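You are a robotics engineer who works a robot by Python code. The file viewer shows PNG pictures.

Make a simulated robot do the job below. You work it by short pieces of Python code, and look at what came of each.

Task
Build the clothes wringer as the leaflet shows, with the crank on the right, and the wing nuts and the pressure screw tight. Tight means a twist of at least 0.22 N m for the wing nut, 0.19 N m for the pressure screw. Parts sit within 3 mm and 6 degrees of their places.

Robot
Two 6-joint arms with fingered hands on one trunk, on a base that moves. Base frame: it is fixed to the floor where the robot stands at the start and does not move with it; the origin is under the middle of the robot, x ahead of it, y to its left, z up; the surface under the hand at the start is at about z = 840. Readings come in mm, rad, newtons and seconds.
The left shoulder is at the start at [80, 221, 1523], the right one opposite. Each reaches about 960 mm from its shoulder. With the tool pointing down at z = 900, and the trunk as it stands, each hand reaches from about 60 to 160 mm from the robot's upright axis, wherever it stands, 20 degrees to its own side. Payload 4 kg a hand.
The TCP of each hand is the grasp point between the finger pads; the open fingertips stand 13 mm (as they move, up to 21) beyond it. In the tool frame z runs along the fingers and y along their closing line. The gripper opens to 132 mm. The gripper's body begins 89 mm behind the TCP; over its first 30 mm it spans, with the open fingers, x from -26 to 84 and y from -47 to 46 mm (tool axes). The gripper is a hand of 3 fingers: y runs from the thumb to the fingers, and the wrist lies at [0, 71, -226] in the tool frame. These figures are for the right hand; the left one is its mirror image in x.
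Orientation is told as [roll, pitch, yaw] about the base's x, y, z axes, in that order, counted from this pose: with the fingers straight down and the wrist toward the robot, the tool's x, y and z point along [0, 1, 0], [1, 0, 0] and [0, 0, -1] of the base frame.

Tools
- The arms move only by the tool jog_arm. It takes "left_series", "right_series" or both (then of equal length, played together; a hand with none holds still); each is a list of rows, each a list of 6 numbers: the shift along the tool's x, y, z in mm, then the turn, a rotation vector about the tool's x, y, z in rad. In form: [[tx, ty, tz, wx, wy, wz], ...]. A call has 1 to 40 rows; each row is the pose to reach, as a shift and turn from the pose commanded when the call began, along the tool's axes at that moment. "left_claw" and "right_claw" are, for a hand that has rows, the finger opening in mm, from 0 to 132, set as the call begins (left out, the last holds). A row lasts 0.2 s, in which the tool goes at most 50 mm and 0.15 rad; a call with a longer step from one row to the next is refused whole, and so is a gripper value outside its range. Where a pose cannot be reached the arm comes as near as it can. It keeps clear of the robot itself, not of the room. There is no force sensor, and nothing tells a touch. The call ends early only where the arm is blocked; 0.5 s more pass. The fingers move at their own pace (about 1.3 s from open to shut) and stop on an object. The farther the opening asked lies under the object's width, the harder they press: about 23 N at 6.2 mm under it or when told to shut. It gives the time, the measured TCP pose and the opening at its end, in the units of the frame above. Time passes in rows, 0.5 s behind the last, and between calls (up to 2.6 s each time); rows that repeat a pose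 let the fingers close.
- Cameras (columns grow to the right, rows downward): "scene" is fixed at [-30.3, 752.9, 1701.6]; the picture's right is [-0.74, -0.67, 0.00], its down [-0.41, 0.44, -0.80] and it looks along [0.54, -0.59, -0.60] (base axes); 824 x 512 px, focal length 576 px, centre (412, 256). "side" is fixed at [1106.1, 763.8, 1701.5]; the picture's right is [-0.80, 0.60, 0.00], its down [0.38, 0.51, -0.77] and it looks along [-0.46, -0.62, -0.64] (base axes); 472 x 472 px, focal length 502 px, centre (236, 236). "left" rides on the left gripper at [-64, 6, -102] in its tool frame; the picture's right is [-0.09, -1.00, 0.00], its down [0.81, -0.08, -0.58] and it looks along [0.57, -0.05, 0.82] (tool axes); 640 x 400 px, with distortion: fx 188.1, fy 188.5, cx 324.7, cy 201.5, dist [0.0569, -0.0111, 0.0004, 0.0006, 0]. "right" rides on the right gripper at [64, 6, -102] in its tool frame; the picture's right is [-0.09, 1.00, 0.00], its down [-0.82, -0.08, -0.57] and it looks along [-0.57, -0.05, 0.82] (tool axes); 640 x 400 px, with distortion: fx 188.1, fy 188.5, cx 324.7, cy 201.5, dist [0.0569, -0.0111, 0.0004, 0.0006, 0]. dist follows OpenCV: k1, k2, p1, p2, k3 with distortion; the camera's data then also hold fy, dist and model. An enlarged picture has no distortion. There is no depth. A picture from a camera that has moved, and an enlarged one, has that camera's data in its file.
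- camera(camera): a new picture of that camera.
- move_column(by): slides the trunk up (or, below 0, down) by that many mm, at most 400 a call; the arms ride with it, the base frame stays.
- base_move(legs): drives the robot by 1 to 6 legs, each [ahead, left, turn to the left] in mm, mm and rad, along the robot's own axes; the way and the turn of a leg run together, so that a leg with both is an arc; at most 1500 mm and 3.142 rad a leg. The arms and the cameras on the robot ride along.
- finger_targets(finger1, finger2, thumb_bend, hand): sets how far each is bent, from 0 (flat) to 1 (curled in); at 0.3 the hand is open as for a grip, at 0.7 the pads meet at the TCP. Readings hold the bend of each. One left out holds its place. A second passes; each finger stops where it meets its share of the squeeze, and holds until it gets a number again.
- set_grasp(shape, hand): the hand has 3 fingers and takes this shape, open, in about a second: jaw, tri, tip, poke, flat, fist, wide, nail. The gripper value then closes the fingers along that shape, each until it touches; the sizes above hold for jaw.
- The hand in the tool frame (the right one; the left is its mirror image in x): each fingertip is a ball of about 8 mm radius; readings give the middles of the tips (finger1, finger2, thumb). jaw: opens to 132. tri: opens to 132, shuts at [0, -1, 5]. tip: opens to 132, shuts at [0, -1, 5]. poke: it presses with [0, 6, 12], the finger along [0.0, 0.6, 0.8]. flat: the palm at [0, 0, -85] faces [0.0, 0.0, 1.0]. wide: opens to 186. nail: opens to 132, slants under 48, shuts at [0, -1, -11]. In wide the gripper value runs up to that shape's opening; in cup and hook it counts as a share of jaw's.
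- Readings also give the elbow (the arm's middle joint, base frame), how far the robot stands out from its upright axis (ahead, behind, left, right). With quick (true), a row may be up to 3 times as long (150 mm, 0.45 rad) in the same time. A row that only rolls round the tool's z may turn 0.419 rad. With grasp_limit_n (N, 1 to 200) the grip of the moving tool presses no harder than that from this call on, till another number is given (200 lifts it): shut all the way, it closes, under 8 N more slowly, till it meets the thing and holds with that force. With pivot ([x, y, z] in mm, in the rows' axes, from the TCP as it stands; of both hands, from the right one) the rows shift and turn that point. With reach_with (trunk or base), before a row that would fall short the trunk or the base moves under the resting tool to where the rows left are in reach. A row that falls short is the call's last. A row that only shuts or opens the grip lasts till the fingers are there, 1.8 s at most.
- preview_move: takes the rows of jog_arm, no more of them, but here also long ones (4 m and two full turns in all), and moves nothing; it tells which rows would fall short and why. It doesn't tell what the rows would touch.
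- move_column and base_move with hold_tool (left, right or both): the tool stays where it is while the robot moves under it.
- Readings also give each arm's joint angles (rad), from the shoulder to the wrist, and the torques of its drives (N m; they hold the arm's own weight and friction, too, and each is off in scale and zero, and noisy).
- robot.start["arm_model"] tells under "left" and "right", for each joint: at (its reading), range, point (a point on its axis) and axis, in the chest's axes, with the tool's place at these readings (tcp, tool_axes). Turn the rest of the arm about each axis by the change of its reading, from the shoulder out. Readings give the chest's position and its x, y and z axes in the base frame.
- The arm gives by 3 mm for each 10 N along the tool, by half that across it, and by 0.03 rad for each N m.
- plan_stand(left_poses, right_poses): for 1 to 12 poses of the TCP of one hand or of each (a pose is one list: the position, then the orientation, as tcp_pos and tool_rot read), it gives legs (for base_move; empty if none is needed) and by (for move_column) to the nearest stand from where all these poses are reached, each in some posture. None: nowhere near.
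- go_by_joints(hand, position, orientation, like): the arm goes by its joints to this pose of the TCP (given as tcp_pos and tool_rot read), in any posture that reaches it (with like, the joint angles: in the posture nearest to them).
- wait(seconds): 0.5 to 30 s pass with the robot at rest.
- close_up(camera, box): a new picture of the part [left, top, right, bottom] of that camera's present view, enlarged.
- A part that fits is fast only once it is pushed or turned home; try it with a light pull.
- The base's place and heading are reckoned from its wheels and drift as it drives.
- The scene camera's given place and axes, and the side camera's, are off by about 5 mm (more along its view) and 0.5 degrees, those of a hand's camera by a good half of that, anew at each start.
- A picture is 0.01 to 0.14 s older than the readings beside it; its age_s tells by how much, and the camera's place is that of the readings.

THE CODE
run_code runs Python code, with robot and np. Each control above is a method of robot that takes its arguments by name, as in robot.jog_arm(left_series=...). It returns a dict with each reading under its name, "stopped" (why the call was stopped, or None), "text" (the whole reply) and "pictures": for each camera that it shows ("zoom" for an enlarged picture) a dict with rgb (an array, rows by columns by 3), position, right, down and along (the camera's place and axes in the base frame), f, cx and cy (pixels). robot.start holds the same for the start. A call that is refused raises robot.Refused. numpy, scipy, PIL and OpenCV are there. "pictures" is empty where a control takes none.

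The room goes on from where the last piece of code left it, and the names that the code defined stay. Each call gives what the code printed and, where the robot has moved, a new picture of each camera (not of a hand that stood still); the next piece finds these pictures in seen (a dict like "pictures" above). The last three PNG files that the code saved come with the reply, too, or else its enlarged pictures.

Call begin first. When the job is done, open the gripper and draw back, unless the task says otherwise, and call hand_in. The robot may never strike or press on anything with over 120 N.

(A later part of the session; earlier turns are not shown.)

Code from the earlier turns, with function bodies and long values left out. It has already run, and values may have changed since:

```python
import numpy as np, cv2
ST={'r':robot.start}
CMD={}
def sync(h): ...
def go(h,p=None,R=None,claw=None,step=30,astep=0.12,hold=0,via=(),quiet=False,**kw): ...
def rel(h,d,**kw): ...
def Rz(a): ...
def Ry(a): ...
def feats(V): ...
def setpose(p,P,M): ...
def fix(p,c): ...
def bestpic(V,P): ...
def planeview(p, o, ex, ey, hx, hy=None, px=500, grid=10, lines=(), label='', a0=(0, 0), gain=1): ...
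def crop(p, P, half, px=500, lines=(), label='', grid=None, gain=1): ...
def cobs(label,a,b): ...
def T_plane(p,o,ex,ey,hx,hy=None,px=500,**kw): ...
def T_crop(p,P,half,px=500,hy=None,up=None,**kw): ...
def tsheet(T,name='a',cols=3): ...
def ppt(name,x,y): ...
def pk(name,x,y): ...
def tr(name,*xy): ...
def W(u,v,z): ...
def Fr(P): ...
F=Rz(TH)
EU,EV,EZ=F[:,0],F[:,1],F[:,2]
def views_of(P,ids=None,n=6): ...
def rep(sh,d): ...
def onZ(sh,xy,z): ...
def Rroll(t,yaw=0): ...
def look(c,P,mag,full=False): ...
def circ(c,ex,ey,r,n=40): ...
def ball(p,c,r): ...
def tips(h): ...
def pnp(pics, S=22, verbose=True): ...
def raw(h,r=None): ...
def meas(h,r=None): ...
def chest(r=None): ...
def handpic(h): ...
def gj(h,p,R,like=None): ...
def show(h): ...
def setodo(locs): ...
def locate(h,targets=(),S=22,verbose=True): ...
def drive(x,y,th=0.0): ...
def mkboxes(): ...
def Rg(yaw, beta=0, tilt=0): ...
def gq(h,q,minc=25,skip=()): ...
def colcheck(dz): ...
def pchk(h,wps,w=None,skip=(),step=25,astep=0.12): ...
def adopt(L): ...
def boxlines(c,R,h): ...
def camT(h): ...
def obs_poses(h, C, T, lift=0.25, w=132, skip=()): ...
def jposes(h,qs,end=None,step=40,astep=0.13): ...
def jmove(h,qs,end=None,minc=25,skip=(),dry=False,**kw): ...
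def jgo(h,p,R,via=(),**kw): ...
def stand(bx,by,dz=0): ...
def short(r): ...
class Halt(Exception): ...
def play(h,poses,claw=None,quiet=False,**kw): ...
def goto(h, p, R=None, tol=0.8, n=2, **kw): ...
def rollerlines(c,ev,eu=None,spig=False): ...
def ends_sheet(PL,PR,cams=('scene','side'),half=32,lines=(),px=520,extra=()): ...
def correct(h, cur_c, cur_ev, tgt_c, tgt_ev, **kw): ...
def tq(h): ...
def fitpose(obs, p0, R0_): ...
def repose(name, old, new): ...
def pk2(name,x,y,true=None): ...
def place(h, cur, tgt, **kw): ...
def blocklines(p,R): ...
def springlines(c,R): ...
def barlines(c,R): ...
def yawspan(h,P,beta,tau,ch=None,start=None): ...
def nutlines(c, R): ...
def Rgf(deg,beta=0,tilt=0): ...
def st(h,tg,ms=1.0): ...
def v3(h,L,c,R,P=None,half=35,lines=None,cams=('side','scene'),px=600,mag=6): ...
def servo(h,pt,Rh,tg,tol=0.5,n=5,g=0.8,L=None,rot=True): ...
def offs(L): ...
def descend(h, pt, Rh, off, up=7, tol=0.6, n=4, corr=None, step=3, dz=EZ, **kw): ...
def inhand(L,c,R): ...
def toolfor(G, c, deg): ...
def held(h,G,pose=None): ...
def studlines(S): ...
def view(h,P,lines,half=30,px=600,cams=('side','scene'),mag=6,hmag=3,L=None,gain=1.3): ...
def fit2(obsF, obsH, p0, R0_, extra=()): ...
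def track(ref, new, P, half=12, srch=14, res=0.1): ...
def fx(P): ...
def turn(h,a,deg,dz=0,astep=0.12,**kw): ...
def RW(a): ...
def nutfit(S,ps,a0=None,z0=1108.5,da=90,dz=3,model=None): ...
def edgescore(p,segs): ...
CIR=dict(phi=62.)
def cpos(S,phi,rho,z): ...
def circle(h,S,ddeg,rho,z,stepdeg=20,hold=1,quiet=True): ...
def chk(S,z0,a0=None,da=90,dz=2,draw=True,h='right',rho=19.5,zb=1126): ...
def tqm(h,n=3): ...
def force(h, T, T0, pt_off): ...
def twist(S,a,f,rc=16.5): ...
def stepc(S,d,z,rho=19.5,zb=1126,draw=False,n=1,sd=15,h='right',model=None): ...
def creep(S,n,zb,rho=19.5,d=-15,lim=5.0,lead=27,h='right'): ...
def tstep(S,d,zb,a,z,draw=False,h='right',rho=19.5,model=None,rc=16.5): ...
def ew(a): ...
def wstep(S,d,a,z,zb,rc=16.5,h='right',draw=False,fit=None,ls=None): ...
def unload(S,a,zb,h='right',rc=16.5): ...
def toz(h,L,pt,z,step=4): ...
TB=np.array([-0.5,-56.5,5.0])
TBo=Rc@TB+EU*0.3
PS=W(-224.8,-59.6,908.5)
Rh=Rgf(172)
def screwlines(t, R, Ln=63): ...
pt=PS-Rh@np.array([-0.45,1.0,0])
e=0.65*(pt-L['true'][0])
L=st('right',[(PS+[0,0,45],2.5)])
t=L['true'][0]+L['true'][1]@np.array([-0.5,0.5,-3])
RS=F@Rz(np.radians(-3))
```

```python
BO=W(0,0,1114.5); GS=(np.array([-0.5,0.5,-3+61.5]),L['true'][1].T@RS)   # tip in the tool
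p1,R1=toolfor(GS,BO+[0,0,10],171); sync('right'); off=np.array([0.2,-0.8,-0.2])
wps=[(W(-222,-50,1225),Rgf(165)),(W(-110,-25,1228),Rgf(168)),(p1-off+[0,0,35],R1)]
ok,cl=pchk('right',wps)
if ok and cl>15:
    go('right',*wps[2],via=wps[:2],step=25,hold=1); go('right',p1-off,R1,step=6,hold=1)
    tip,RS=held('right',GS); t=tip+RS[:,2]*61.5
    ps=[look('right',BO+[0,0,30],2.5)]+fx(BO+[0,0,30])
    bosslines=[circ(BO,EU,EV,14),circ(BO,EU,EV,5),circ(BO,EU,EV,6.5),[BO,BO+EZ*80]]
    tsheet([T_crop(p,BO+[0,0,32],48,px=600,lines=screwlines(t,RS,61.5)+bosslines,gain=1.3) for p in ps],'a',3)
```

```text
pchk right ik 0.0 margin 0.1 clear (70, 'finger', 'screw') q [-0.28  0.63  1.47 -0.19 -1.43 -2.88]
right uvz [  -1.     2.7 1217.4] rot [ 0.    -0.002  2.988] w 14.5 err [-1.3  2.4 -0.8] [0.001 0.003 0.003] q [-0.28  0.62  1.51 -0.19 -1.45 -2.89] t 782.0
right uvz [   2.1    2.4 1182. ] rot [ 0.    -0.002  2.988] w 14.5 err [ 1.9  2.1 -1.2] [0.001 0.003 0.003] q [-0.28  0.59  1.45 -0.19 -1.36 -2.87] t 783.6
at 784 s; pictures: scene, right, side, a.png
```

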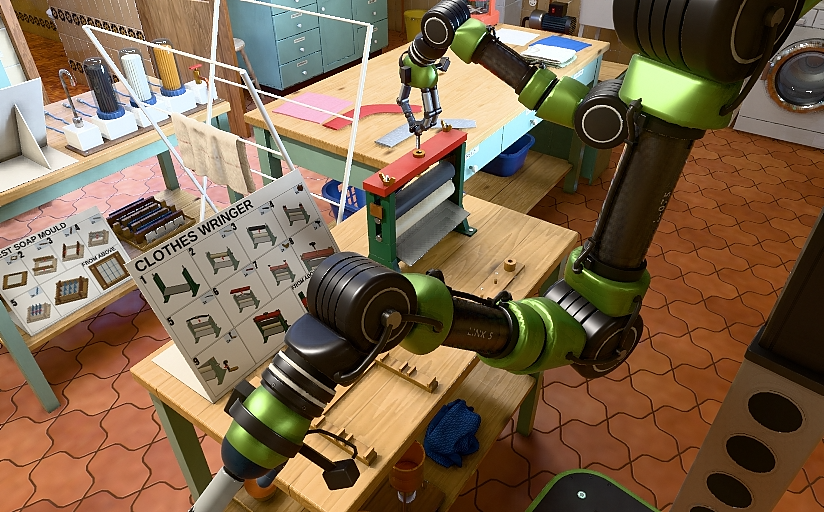

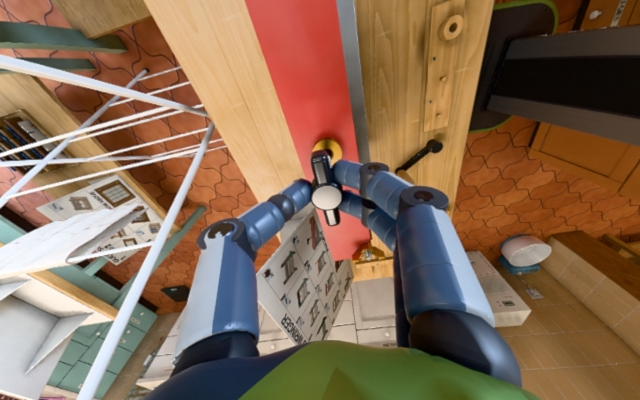

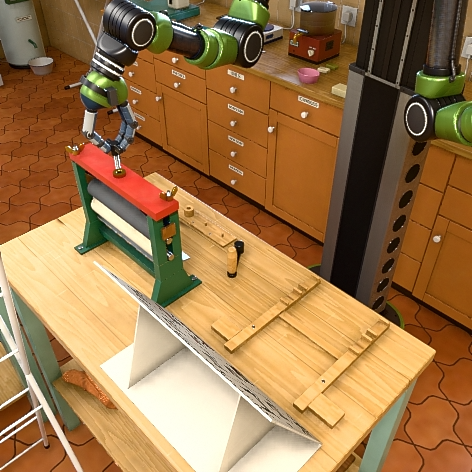

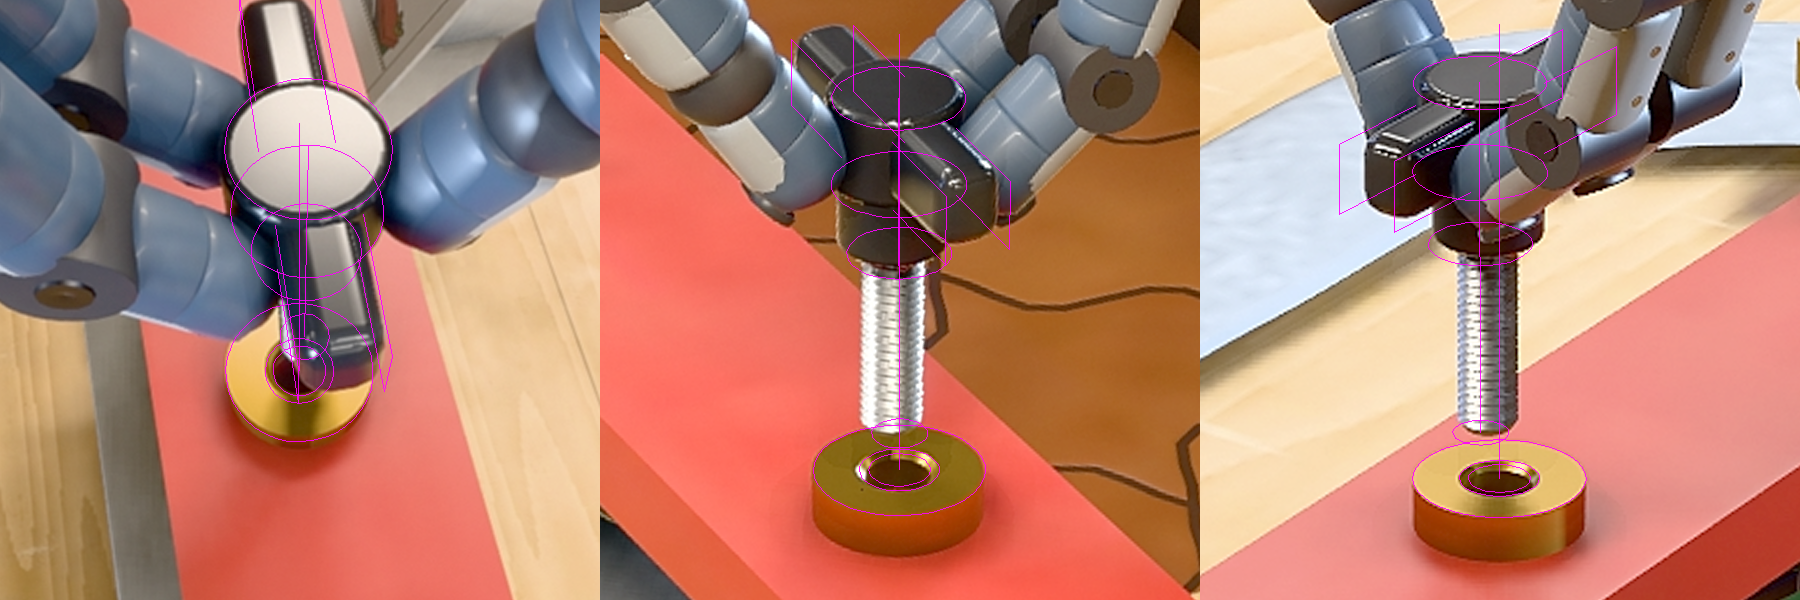

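```python
t,e1=tr('a',(897,91),(1485,78)); tip,e2=tr('a',(892,424),(1488,426)); b,e3=tr('a',(898,470),(1500,479)); print(Fr(t),Fr(tip),Fr(b),e1,e2,e3,np.linalg.norm(t-tip)); BO=b.copy(); BO[2]=1114.5
ax=(t-tip)/np.linalg.norm(t-tip); print(F.T@ax)
ref=ps[1:]; tipref=tip.copy(); tg=BO+[0,0,6]; tg[:2]=tip[:2]+0.75*(BO-tip)[:2]
correct('right',tip,ax,tg,EZ,step=3,hold=1)
ps=fx(BO+[0,0,30]); tip=tipref+track(ref,ps,tipref+[0,0,28],half=12,srch=12); print('  tip',Fr(tip).round(2),tq('right'))
e=0.7*(BO-tip); e[2]=BO[2]+2-tip[2]; rel('right',e,step=3,hold=1)
ps=fx(BO+[0,0,30]); tip=tipref+track(ref,ps,tipref+[0,0,28],half=12,srch=12); print('  tip',Fr(tip).round(2),tq('right'))
RS=held('right',GS)[1]
tsheet([T_crop(p,BO+[0,0,28],45,px=800,lines=screwlines(tip+EZ*61.5,F,61.5)[2:5]+[circ(BO,EU,EV,5),[BO,BO+EZ*80]],gain=1.3) for p in ps],'a',2)
```

```text
[   1.554    1.869 1185.698] [   1.805    0.672 1123.982] [   0.178   -0.313 1114.368] [0.1, 0.1] [0.2, 0.2] [0.1, 0.1] 61.728734878669144
[-0.004  0.019  1.   ]
shift [-1.2 -0.7 -3.5] turn [0.019 0.004 0.   ]
right uvz [   1.4    0.1 1178. ] rot [-0.018 -0.009  2.989] w 14.5 err [ 2.1  1.7 -1.7] [0.001 0.003 0.004] q [-0.27  0.58  1.45 -0.17 -1.36 -2.87] t 784.4
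track [-1.66 -0.82 -2.84] score [0.96, 0.95] res [0.28]
  tip [   0.14   -0.14 1121.14] [ 0.73 19.14  8.44  0.13  0.49  0.18]
right uvz [  -0.2   -0.5 1174.1] rot [-0.019 -0.01   2.99 ] w 14.5 err [ 0.5  1.2 -1. ] [0.002 0.003 0.005] q [-0.27  0.57  1.45 -0.17 -1.35 -2.87] t 785.2
track [-2.11 -1.34 -7.6 ] score [0.94, 0.93] res [0.02]
  tip [  -0.3    -0.67 1116.39] [-0.52 19.01  8.47  0.1   0.54  0.19]
at 785 s; pictures: scene, right, side, a.png
```

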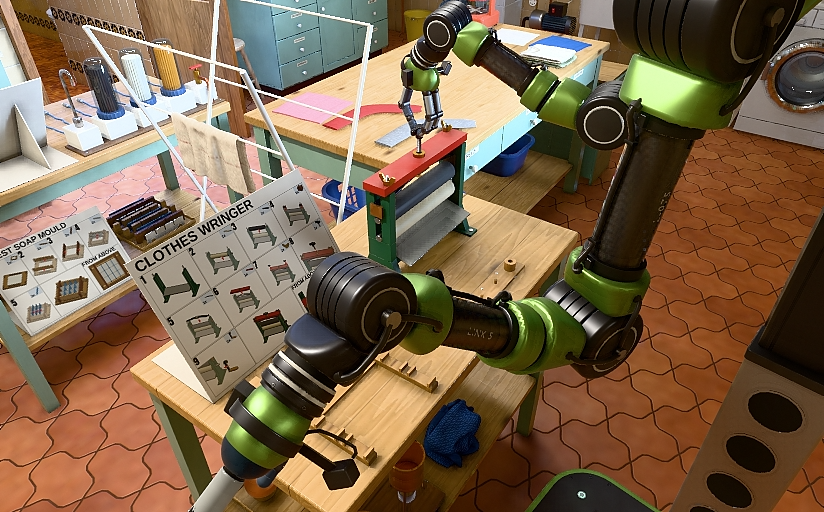

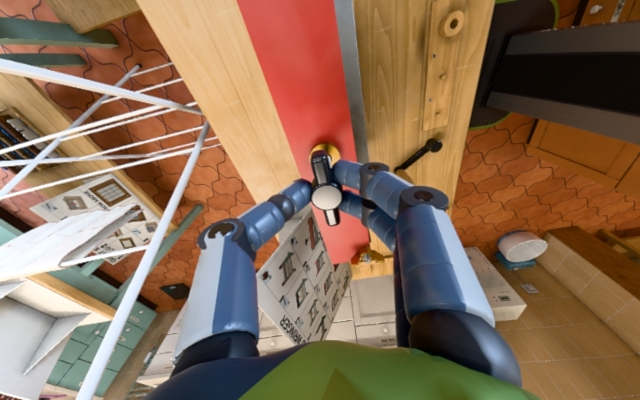

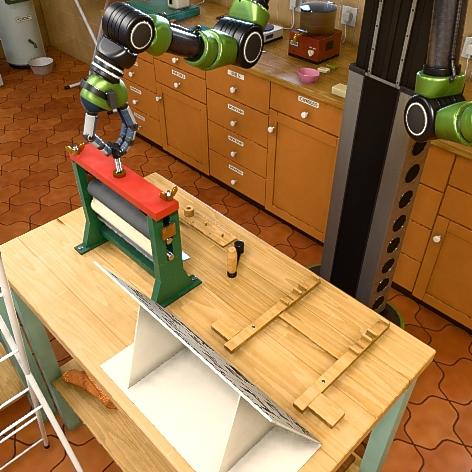

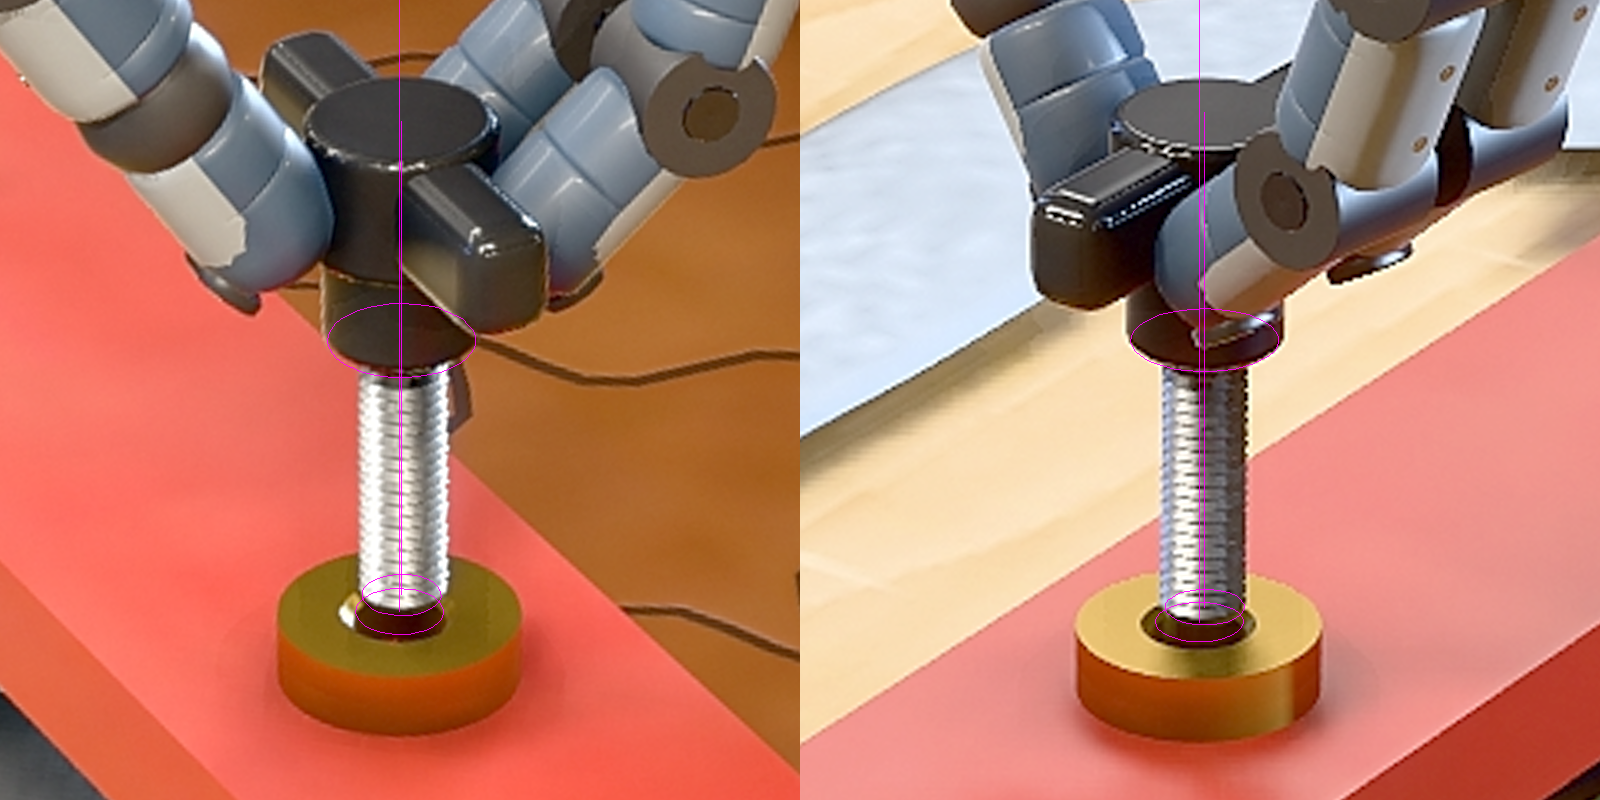

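```python
T0=tqm('right',3); ref=ps; z0=tip[2]; zc=CMD['right'][0][2]
for i in range(22):
    d=-EZ*(2.0 if tip[2]>1088 else 1.2)+((EU*0.35+EV*0.25) if i==0 else 0)
    rel('right',d,hold=1,quiet=True); new=fx(tip+[0,0,45]); tip=tip+track(ref,new,tip+[0,0,52],srch=6); ref=new; lag=(tip[2]-z0)-(CMD['right'][0][2]-zc)
    f=force('right',tq('right'),T0,np.zeros(3))[0]; print('  tip',Fr(tip).round(2),'lag',lag.round(1),'F',(F.T@f).round(1))
    if lag>2.2 or f[2]<-7: break
ps=[look('right',tip+[0,0,50],2.5)]+ref
tsheet([T_crop(p,tip+[0,0,45],36,px=600,lines=screwlines(tip+EZ*61.5,F,61.5)[:3]+[circ(BO,EU,EV,5),[BO,BO+EZ*80]],gain=1.3) for p in ps],'a',3)
```

```text
track [ 0.41  0.5  -1.41] score [0.95, 0.94] res [0.09]
  tip [   0.1    -0.16 1114.98] lag 0.6 F [0.  0.1 0.5]
track [ 0.21  0.   -1.96] score [0.96, 0.95] res [0.09]
  tip [   0.32   -0.16 1113.01] lag 0.6 F [ 0.3 -0.1 -0.7]
track [-0.07  0.02 -2.01] score [0.96, 0.96] res [0.22]
  tip [   0.25   -0.14 1111.  ] lag 0.6 F [ 0.1  0.3 -0.9]
track [-0.27 -0.22 -2.18] score [0.97, 0.96] res [0.2]
  tip [  -0.02   -0.37 1108.82] lag 0.4 F [ 0.3 -0.3 -0.6]
track [-0.65  0.65 -2.42] score [0.95, 0.96] res [0.11]
  tip [  -0.67    0.28 1106.41] lag 0.0 F [-0.1  0.2 -0.8]
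track [ 0.71  0.43 -1.33] score [0.96, 0.95] res [0.13]
  tip [   0.04    0.71 1105.08] lag 0.7 F [ 0.2 -0.1 -1. ]
track [-0.37 -0.29 -2.55] score [0.96, 0.94] res [0.14]
  tip [  -0.32    0.42 1102.53] lag 0.1 F [ 0.7 -0.  -1.3]
track [-0.12 -0.13 -1.36] score [0.96, 0.94] res [0.28]
  tip [  -0.44    0.29 1101.17] lag 0.8 F [ 0.7 -0.2 -1.2]
track [-0.12 -0.27 -2.21] score [0.95, 0.95] res [0.2]
  tip [  -0.56    0.02 1098.97] lag 0.6 F [ 0.6 -0.1 -1. ]
track [ 0.54  0.39 -2.2 ] score [0.98, 0.95] res [0.15]
  tip [  -0.02    0.41 1096.77] lag 0.4 F [-0.  0. -0.]
track [-0.15 -0.09 -2.07] score [0.96, 0.95] res [0.12]
  tip [  -0.17    0.32 1094.69] lag 0.3 F [ 0.5 -0.  -0.9]
track [-0.27 -0.22 -2.53] score [0.96, 0.93] res [0.19]
  tip [  -0.44    0.1  1092.16] lag -0.2 F [ 0.2 -0.  -0.7]
track [ 1.19 -0.2  -1.05] score [0.94, 0.92] res [0.28]
  tip [   0.75   -0.11 1091.11] lag 0.7 F [0.1 0.5 0.1]
track [ 0.19  0.18 -1.73] score [0.96, 0.93] res [0.18]
  tip [   0.94    0.08 1089.38] lag 1.0 F [-0.2  0.3 -0.3]
track [-0.44  0.18 -2.58] score [0.92, 0.88] res [0.15]
  tip [   0.5     0.26 1086.8 ] lag 0.4 F [ 0.6 -0.5  0.1]
track [-0.08 -0.11 -0.17] score [0.96, 0.92] res [0.11]
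  tip [   0.42    0.15 1086.64] lag 1.4 F [ 0.3 -0.1 -3.7]
track [-0.02 -0.01 -0.06] score [1.0, 0.93] res [0.07]
  tip [   0.4     0.14 1086.57] lag 2.6 F [ 0.1 -0.5 -5.3]
at 795 s; pictures: scene, right, side, a.png
```

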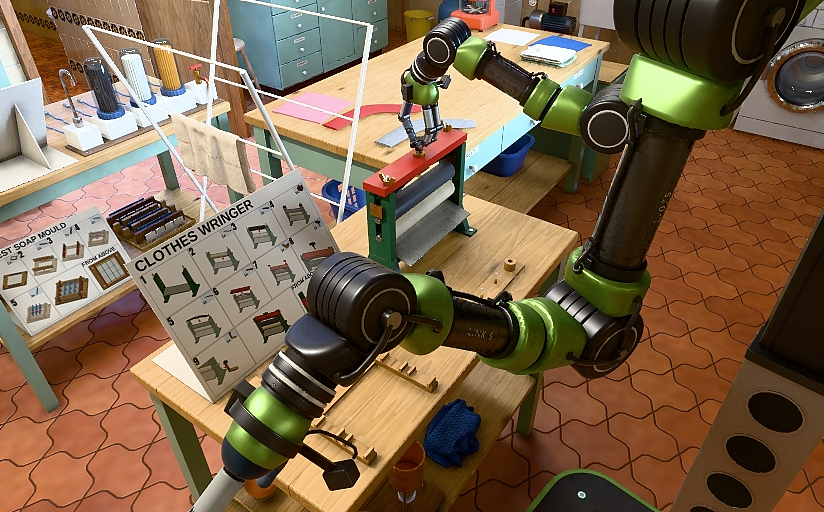

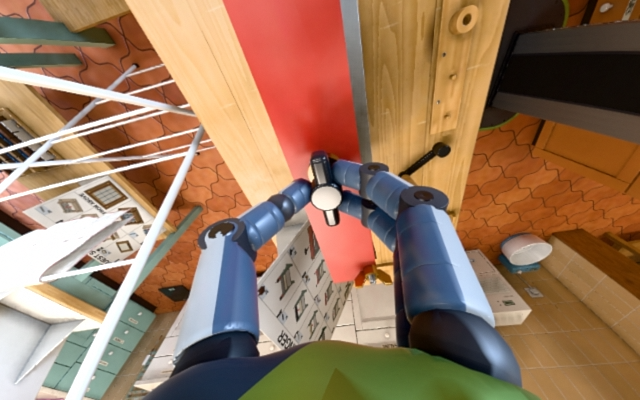

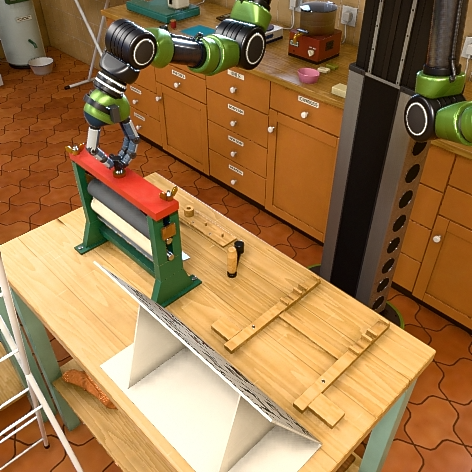

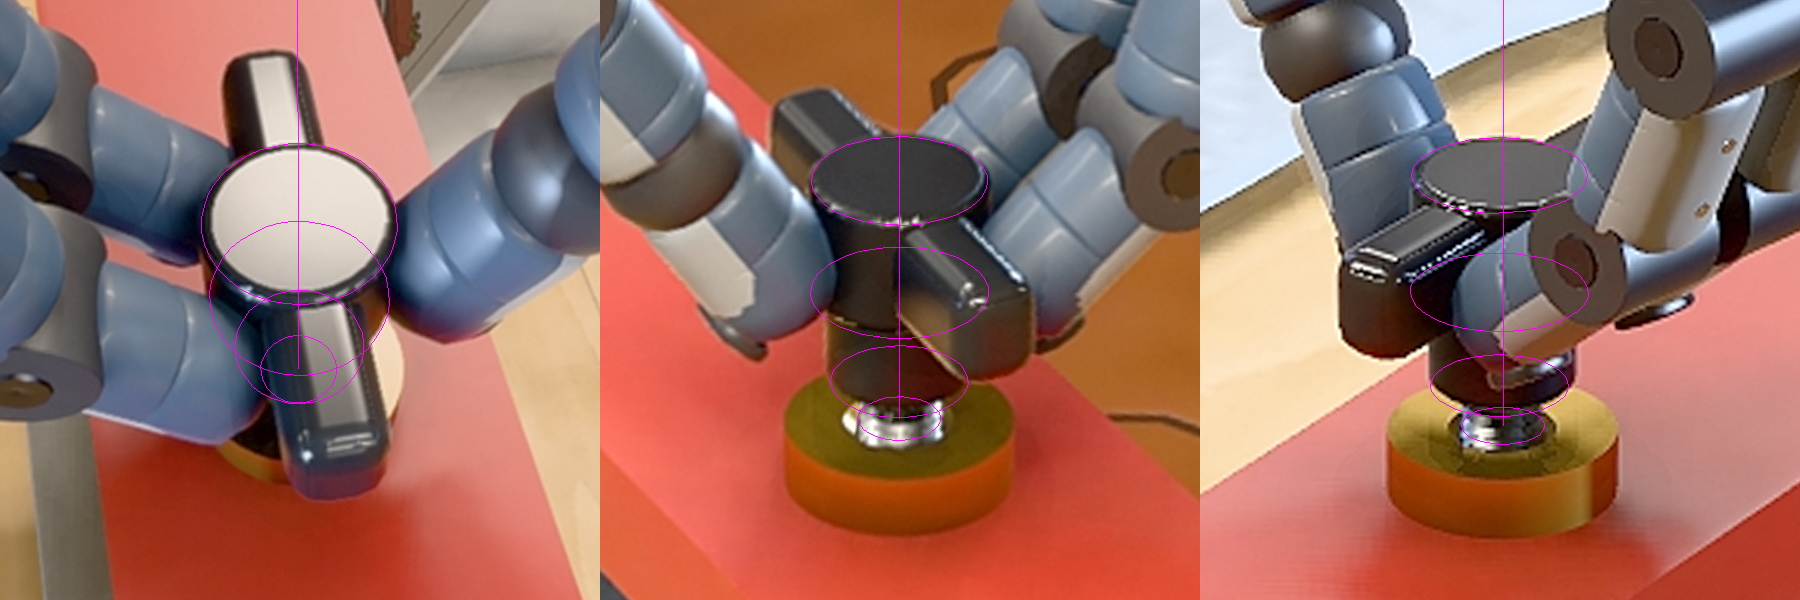

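```python
rel('right',[0,0,0.5],quiet=True)
aB=CMD['right'][0]+CMD['right'][1]@np.array([-0.5,0.2,6])
turn('right',aB,-45,-0.2,astep=0.1); print(tq('right'),ST['r']['right_fingertips'])
turn('right',aB,-45,-0.2,astep=0.1); print(tq('right'),ST['r']['right_fingertips'])
rel('right',[0,0,5.5],step=1.5,hold=1); print(tq('right'),ST['r']['right_fingertips'])
t=BO.copy(); t[2]=1147.7
ps=view('right',t-[0,0,16],screwlines(t,RW(-3),61.5)[:3],half=36)
```

```text
right uvz [  -0.1    0.2 1144.9] rot [-0.013 -0.006  2.205] w 14.3 err [0.7 1.6 1.9] [-0.003  0.004  0.006] q [-0.34  0.64  1.23 -0.61 -1.54 -2.08] t 797.7
[-0.09 18.84  6.51  0.04  0.19  0.31] [[12.1, 12.2, 5.1], [-11.9, 14.4, 4.4], [-1.0, -15.9, 3.1]]
right uvz [  -2.8    0.  1143.4] rot [-0.015  0.001  1.423] w 14.4 err [-1.7  1.   0.6] [-0.007  0.004  0.009] q [-0.35  0.83  0.9  -0.7  -1.91 -1.38] t 799.7
[-0.21 22.12  6.8   0.31  0.25  0.41] [[12.1, 12.2, 5.1], [-11.9, 14.4, 4.4], [0.3, -16.3, 3.8]]
right uvz [  -0.5    0.5 1145. ] rot [-0.012  0.     1.422] w 13.7 err [ 0.6  1.4 -3.3] [-0.005  0.007  0.008] q [-0.35  0.83  0.91 -0.7  -1.92 -1.38] t 800.7
[-0.43 26.37 10.53 -0.38  0.07  0.36] [[12.1, 12.2, 5.1], [-11.9, 14.4, 4.4], [0.1, -17.5, 3.3]]
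at 801 s; pictures: scene, right, side, a.png
```

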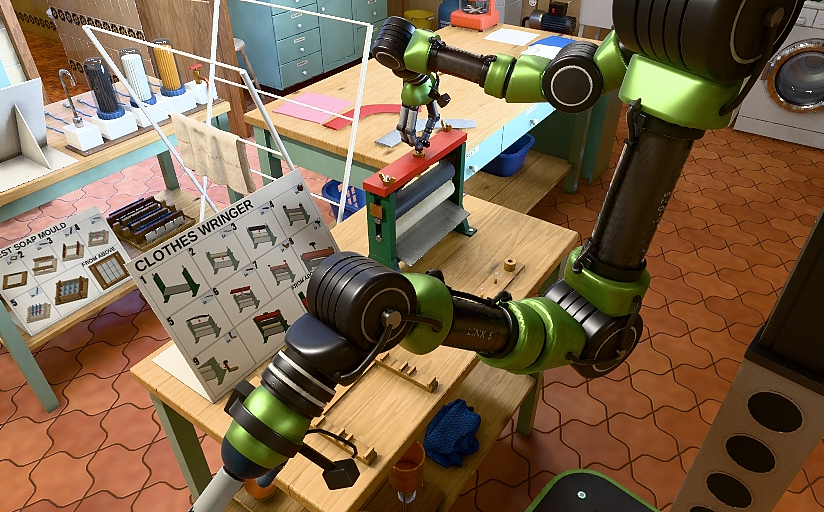

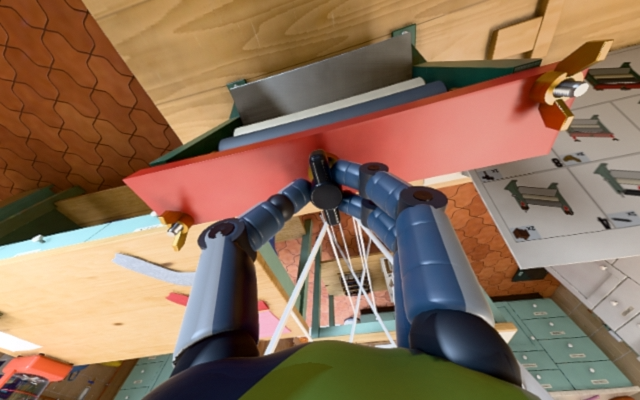

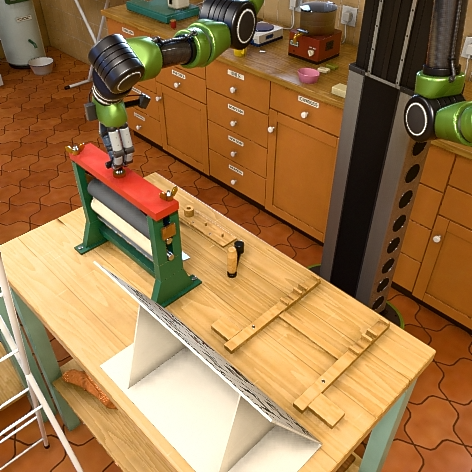

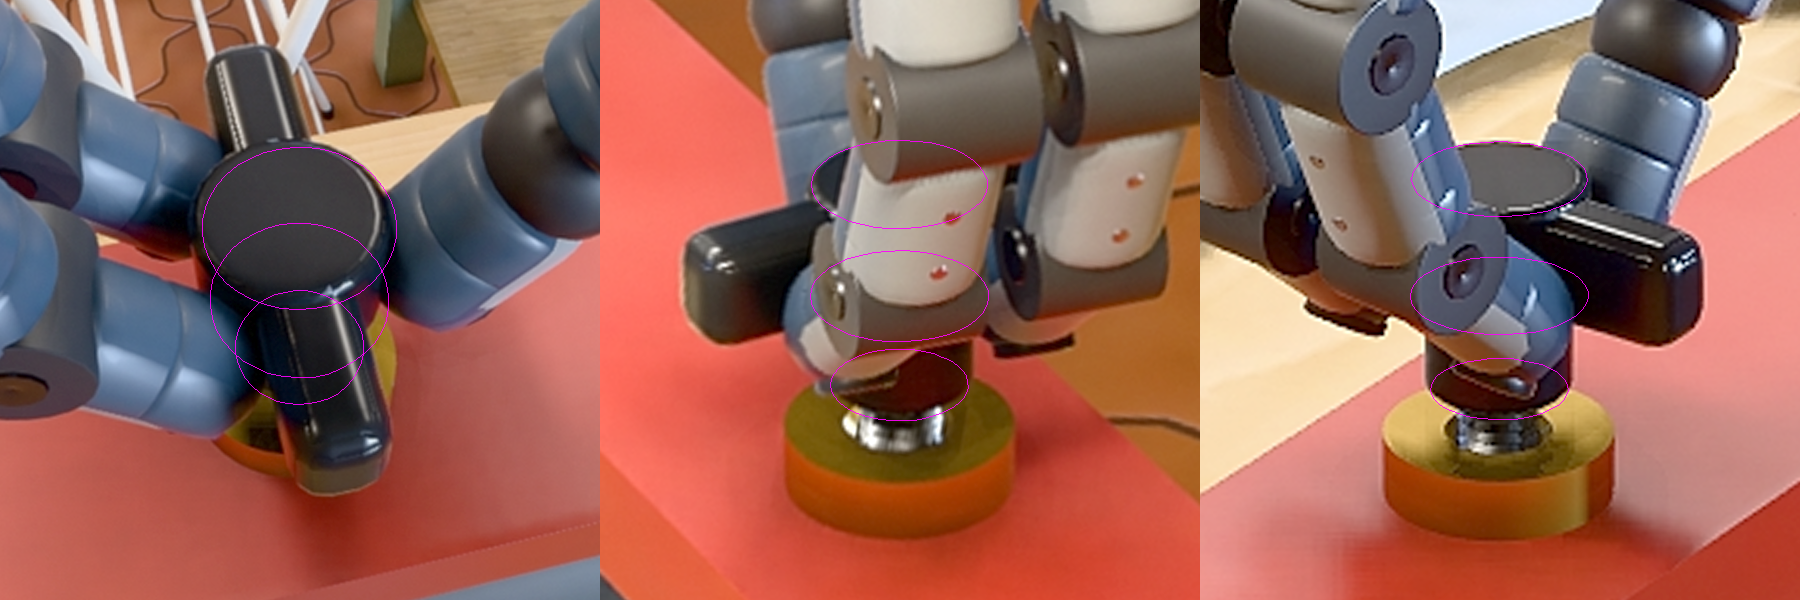

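```python
rel('right',[0,0,-2.5],hold=1,quiet=True)
go('right',None,None,claw=32,hold=2,grasp_limit_n=200); rel('right',[0,0,40],step=8)
Rc=Rgf(162); pt=BO+[0,0,50]-Rc@TB+ew(70)*24.5
ok,cl=pchk('right',[(pt+[0,0,15],Rc)],w=95)
go('right',pt+[0,0,15],Rc,claw=95,step=20,quiet=True); go('right',pt,Rc,step=5,hold=2); print(ST['r']['right_fingertips'],tq('right'))
tb=CMD['right'][0]+Rc@TB
ang=np.linspace(0,2*np.pi,17); HM=[((10.3*np.cos(ang[i]),10.3*np.sin(ang[i]),-0.2),(10.3*np.cos(ang[i+1]),10.3*np.sin(ang[i+1]),-0.2)) for i in range(16)]
for s_ in(1,-1):
    for x_ in(4.0,-4.0): HM+=[((x_,s_*11,-2.2),(x_,s_*25,-2.2)),((x_,s_*11,-14),(x_,s_*25,-14)),((x_,s_*26.3,-4),(x_,s_*26.3,-12.5))]
HM=np.array(HM,float)
def chks(S,z0,a0=None,da=90,dz=2,draw=True,h='right'):
    P=S.copy(); P[2]=z0-10; ps=fx(P); a,z=nutfit(S,ps,a0,z0,da,dz,model=HM)
    if draw:
        c=S.copy(); c[2]=z; ps=[look(h,P,2)]+ps; b=CMD[h][0]+TBo
        tsheet([T_crop(q,P,42,px=600,lines=list(c+HM@RW(a).T)+[ball(q,b,8.7)],gain=1.3) for q in ps],'a',3)
    return a,z
TBo=Rc@TB; a,z=chks(BO,1147.7,-3,da=30,dz=1.5)
```

```text
right uvz [  -0.4    0.4 1142.5] rot [-0.016  0.001  1.42 ] w 32.2 err [ 0.7  1.3 -3.3] [-0.007  0.003  0.006] q [-0.35  0.83  0.9  -0.7  -1.92 -1.38] t 802.8
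right uvz [   0.4    1.7 1184.4] rot [-0.016  0.001  1.42 ] w 32.5 err [ 1.5  2.6 -1.4] [-0.007  0.003  0.006] q [-0.35  0.84  0.99 -0.72 -2.   -1.45] t 804.3
pchk right ik 0.0 margin 0.07 clear (56, 'finger', 'boss') q [-0.38  0.51  1.58 -0.35 -1.48 -2.66]
right uvz [ -45.8   39.6 1168.1] rot [ 0.009 -0.002  2.827] w 95.4 err [-0.5 -0.1 -1.4] [-0.008  0.005 -0.001] q [-0.39  0.49  1.58 -0.36 -1.46 -2.65] t 808.1
[[11.5, 55.4, 6.4], [-12.5, 55.4, 5.4], [0.0, -55.9, 3.8]] [ 0.13 16.9   7.8   0.04  0.4   0.27]
nutfit angle -1.5 z 1148.5 score 79.2
at 808 s; pictures: scene, right, side, a.png
```

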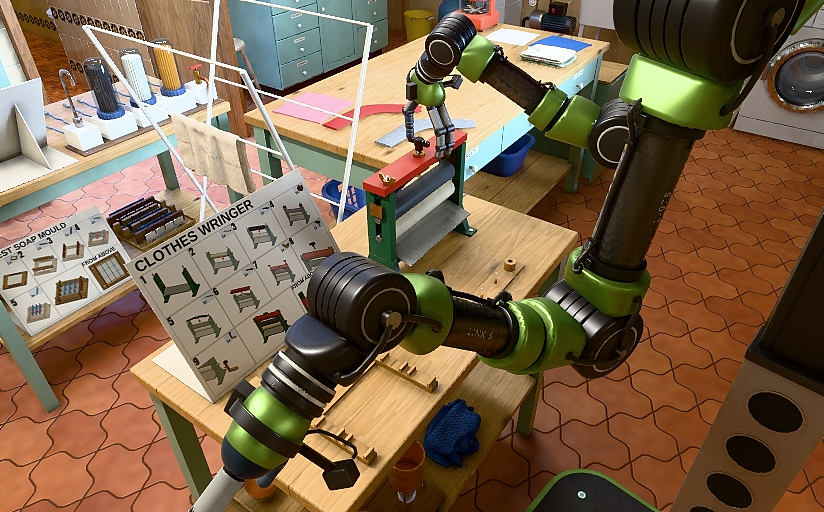

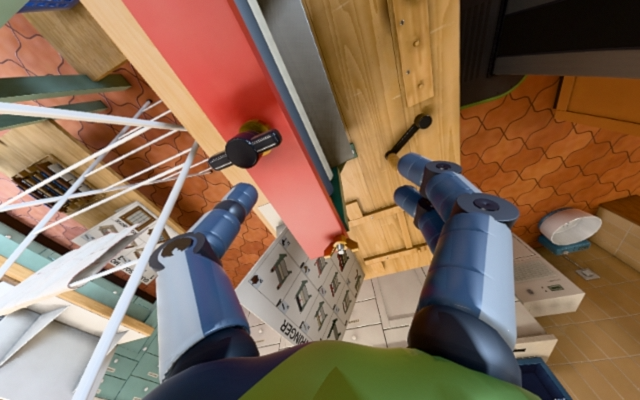

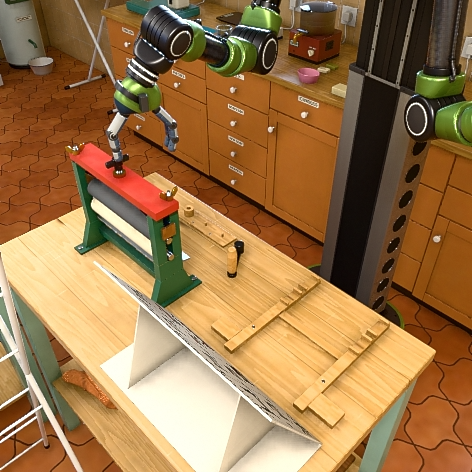

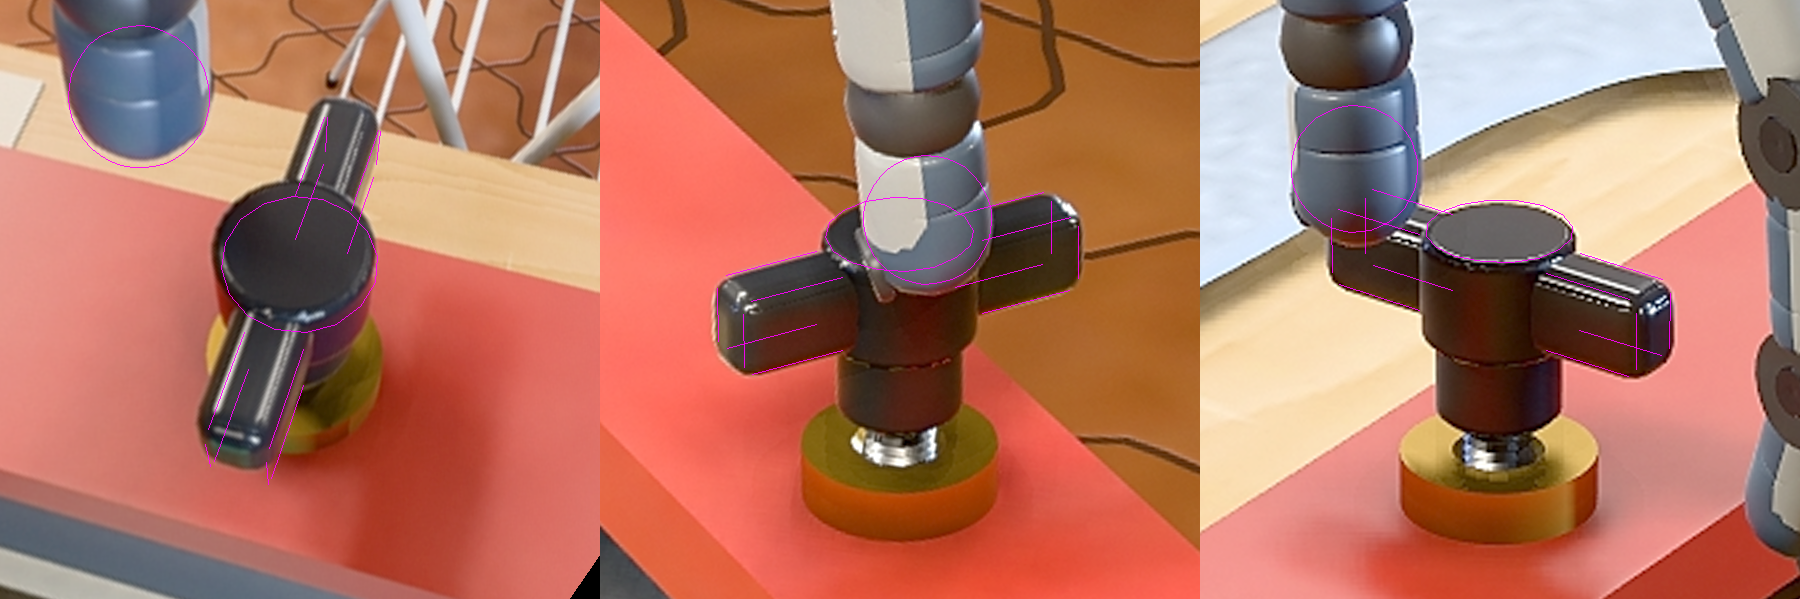

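```python
TBo=Rc@TB-EZ*1.3; CIR['phi']=70.; RHO=24.5
go('right',cpos(BO,70,RHO,z-8.5),step=6,hold=1); T0=tqm('right',5); print(T0)
def steps(d,z,draw=False):
    circle('right',BO,d,RHO,z-8.7,stepdeg=13); T=tq('right'); a,z=chks(BO,z+d/360*1.5,CIR['phi']-28,da=24,dz=0.5,draw=draw); f,r=force('right',T,T0,TBo)
    print('  phi',CIR['phi'],'lead',CIR['phi']-a,'F',(F.T@f).round(1),'Fn,twist',np.round(twist(BO,a,f,20.5),3)); return a,z,twist(BO,a,f)[0]
for i in range(14):
    a,z,fn=steps(-90 if i else -130,z)
    if fn>4.5 or z<1143.6: break
a,z=chks(BO,z,a,da=10,dz=0.5)
```

```text
right uvz [ -46.9   41.4 1145.3] rot [ 0.007 -0.002  2.827] w 95.4 err [-1.6  1.7 -1. ] [-0.006  0.004 -0.001] q [-0.39  0.47  1.54 -0.36 -1.4  -2.63] t 809.3
[ 0.254 17.208  7.958 -0.012  0.296  0.124]
nutfit angle -87.5 z 1147.86 score 68.6
  phi -60.0 lead 27.5 F [-2.6 -0.1  0.6] Fn,twist [2.575 0.053]
nutfit angle -180.0 z 1147.73 score 88.6
  phi -150.0 lead 30.0 F [-0.7  2.  -1.2] Fn,twist [1.967 0.04 ]
nutfit angle -281.5 z 1147.26 score 75.0
  phi -240.0 lead 41.5 F [ 3.2  0.1 -0.8] Fn,twist [3.162 0.065]
nutfit angle -362.5 z 1146.78 score 76.2
  phi -330.0 lead 32.5 F [ 0.4 -1.5  0.9] Fn,twist [1.439 0.03 ]
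nutfit angle -447.5 z 1146.36 score 67.1
  phi -420.0 lead 27.5 F [-2.7 -0.2  0.7] Fn,twist [2.681 0.055]
nutfit angle -540.0 z 1146.18 score 89.0
  phi -510.0 lead 30.0 F [ 0.4  1.7 -2.2] Fn,twist [1.65  0.034]
nutfit angle -639.5 z 1145.61 score 75.3
  phi -600.0 lead 39.5 F [ 2.7 -0.3 -0.6] Fn,twist [2.663 0.055]
nutfit angle -724.5 z 1145.33 score 76.3
  phi -690.0 lead 34.5 F [-1.6 -1.3  2. ] Fn,twist [1.431 0.029]
nutfit angle -809.5 z 1144.81 score 70.5
  phi -780.0 lead 29.5 F [-2.5 -0.5  0.4] Fn,twist [2.548 0.052]
nutfit angle -902.0 z 1144.73 score 90.2
  phi -870.0 lead 32.0 F [-0.4  1.8 -1.1] Fn,twist [1.781 0.037]
nutfit angle -995.0 z 1143.86 score 73.4
  phi -960.0 lead 35.0 F [ 2.6  0.5 -0.5] Fn,twist [2.511 0.051]
nutfit angle -1082.5 z 1143.88 score 75.8
  phi -1050.0 lead 32.5 F [ 0.7 -1.1  0.5] Fn,twist [1.117 0.023]
nutfit angle -1166.5 z 1143.31 score 69.8
  phi -1140.0 lead 26.5 F [-2.1 -0.3  0.2] Fn,twist [2.082 0.043]
nutfit angle -1166.5 z 1143.31 score 70.2
at 838 s; pictures: scene, right, side, a.png
```

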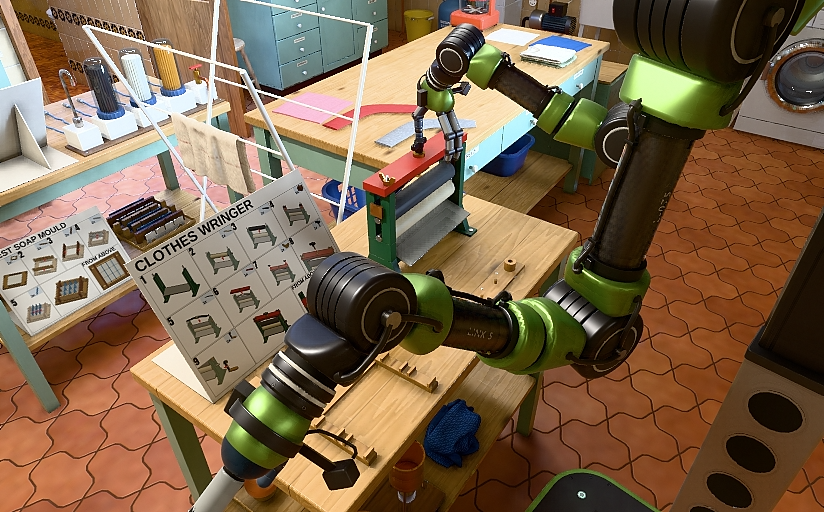

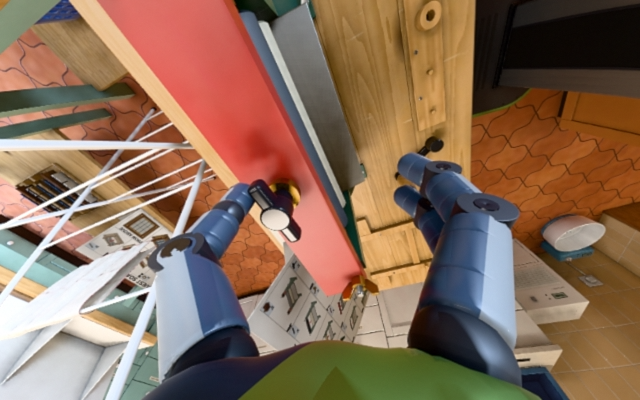

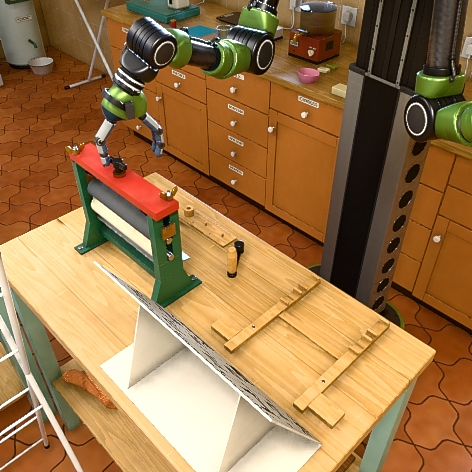

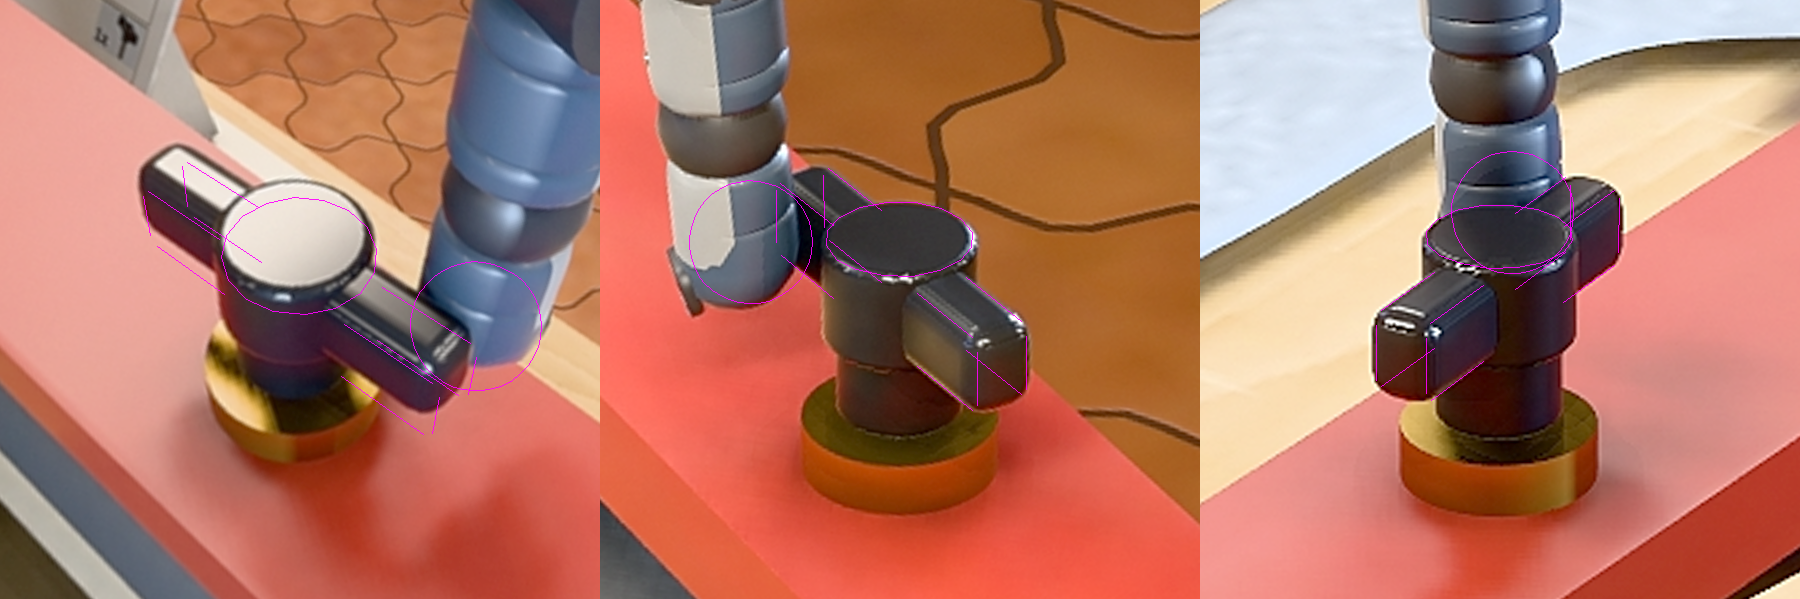

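```python
creep(BO,24,1134,rho=RHO,lim=4.3,lead=30)
a,z=chks(BO,1142.5,CIR['phi']-26,da=25,dz=1); print(a%360)
```

```text
-1305.0 [1.9, 0.7, 2.0, 1.7, 1.5, 1.9, 2.0, 2.6, 3.2, 3.1, 6.5] [ 5.8  3.5 -0.1] 93.8
nutfit angle -1333.0 z 1142.9 score 79.6
107.0
at 849 s; pictures: scene, right, side, a.png
```

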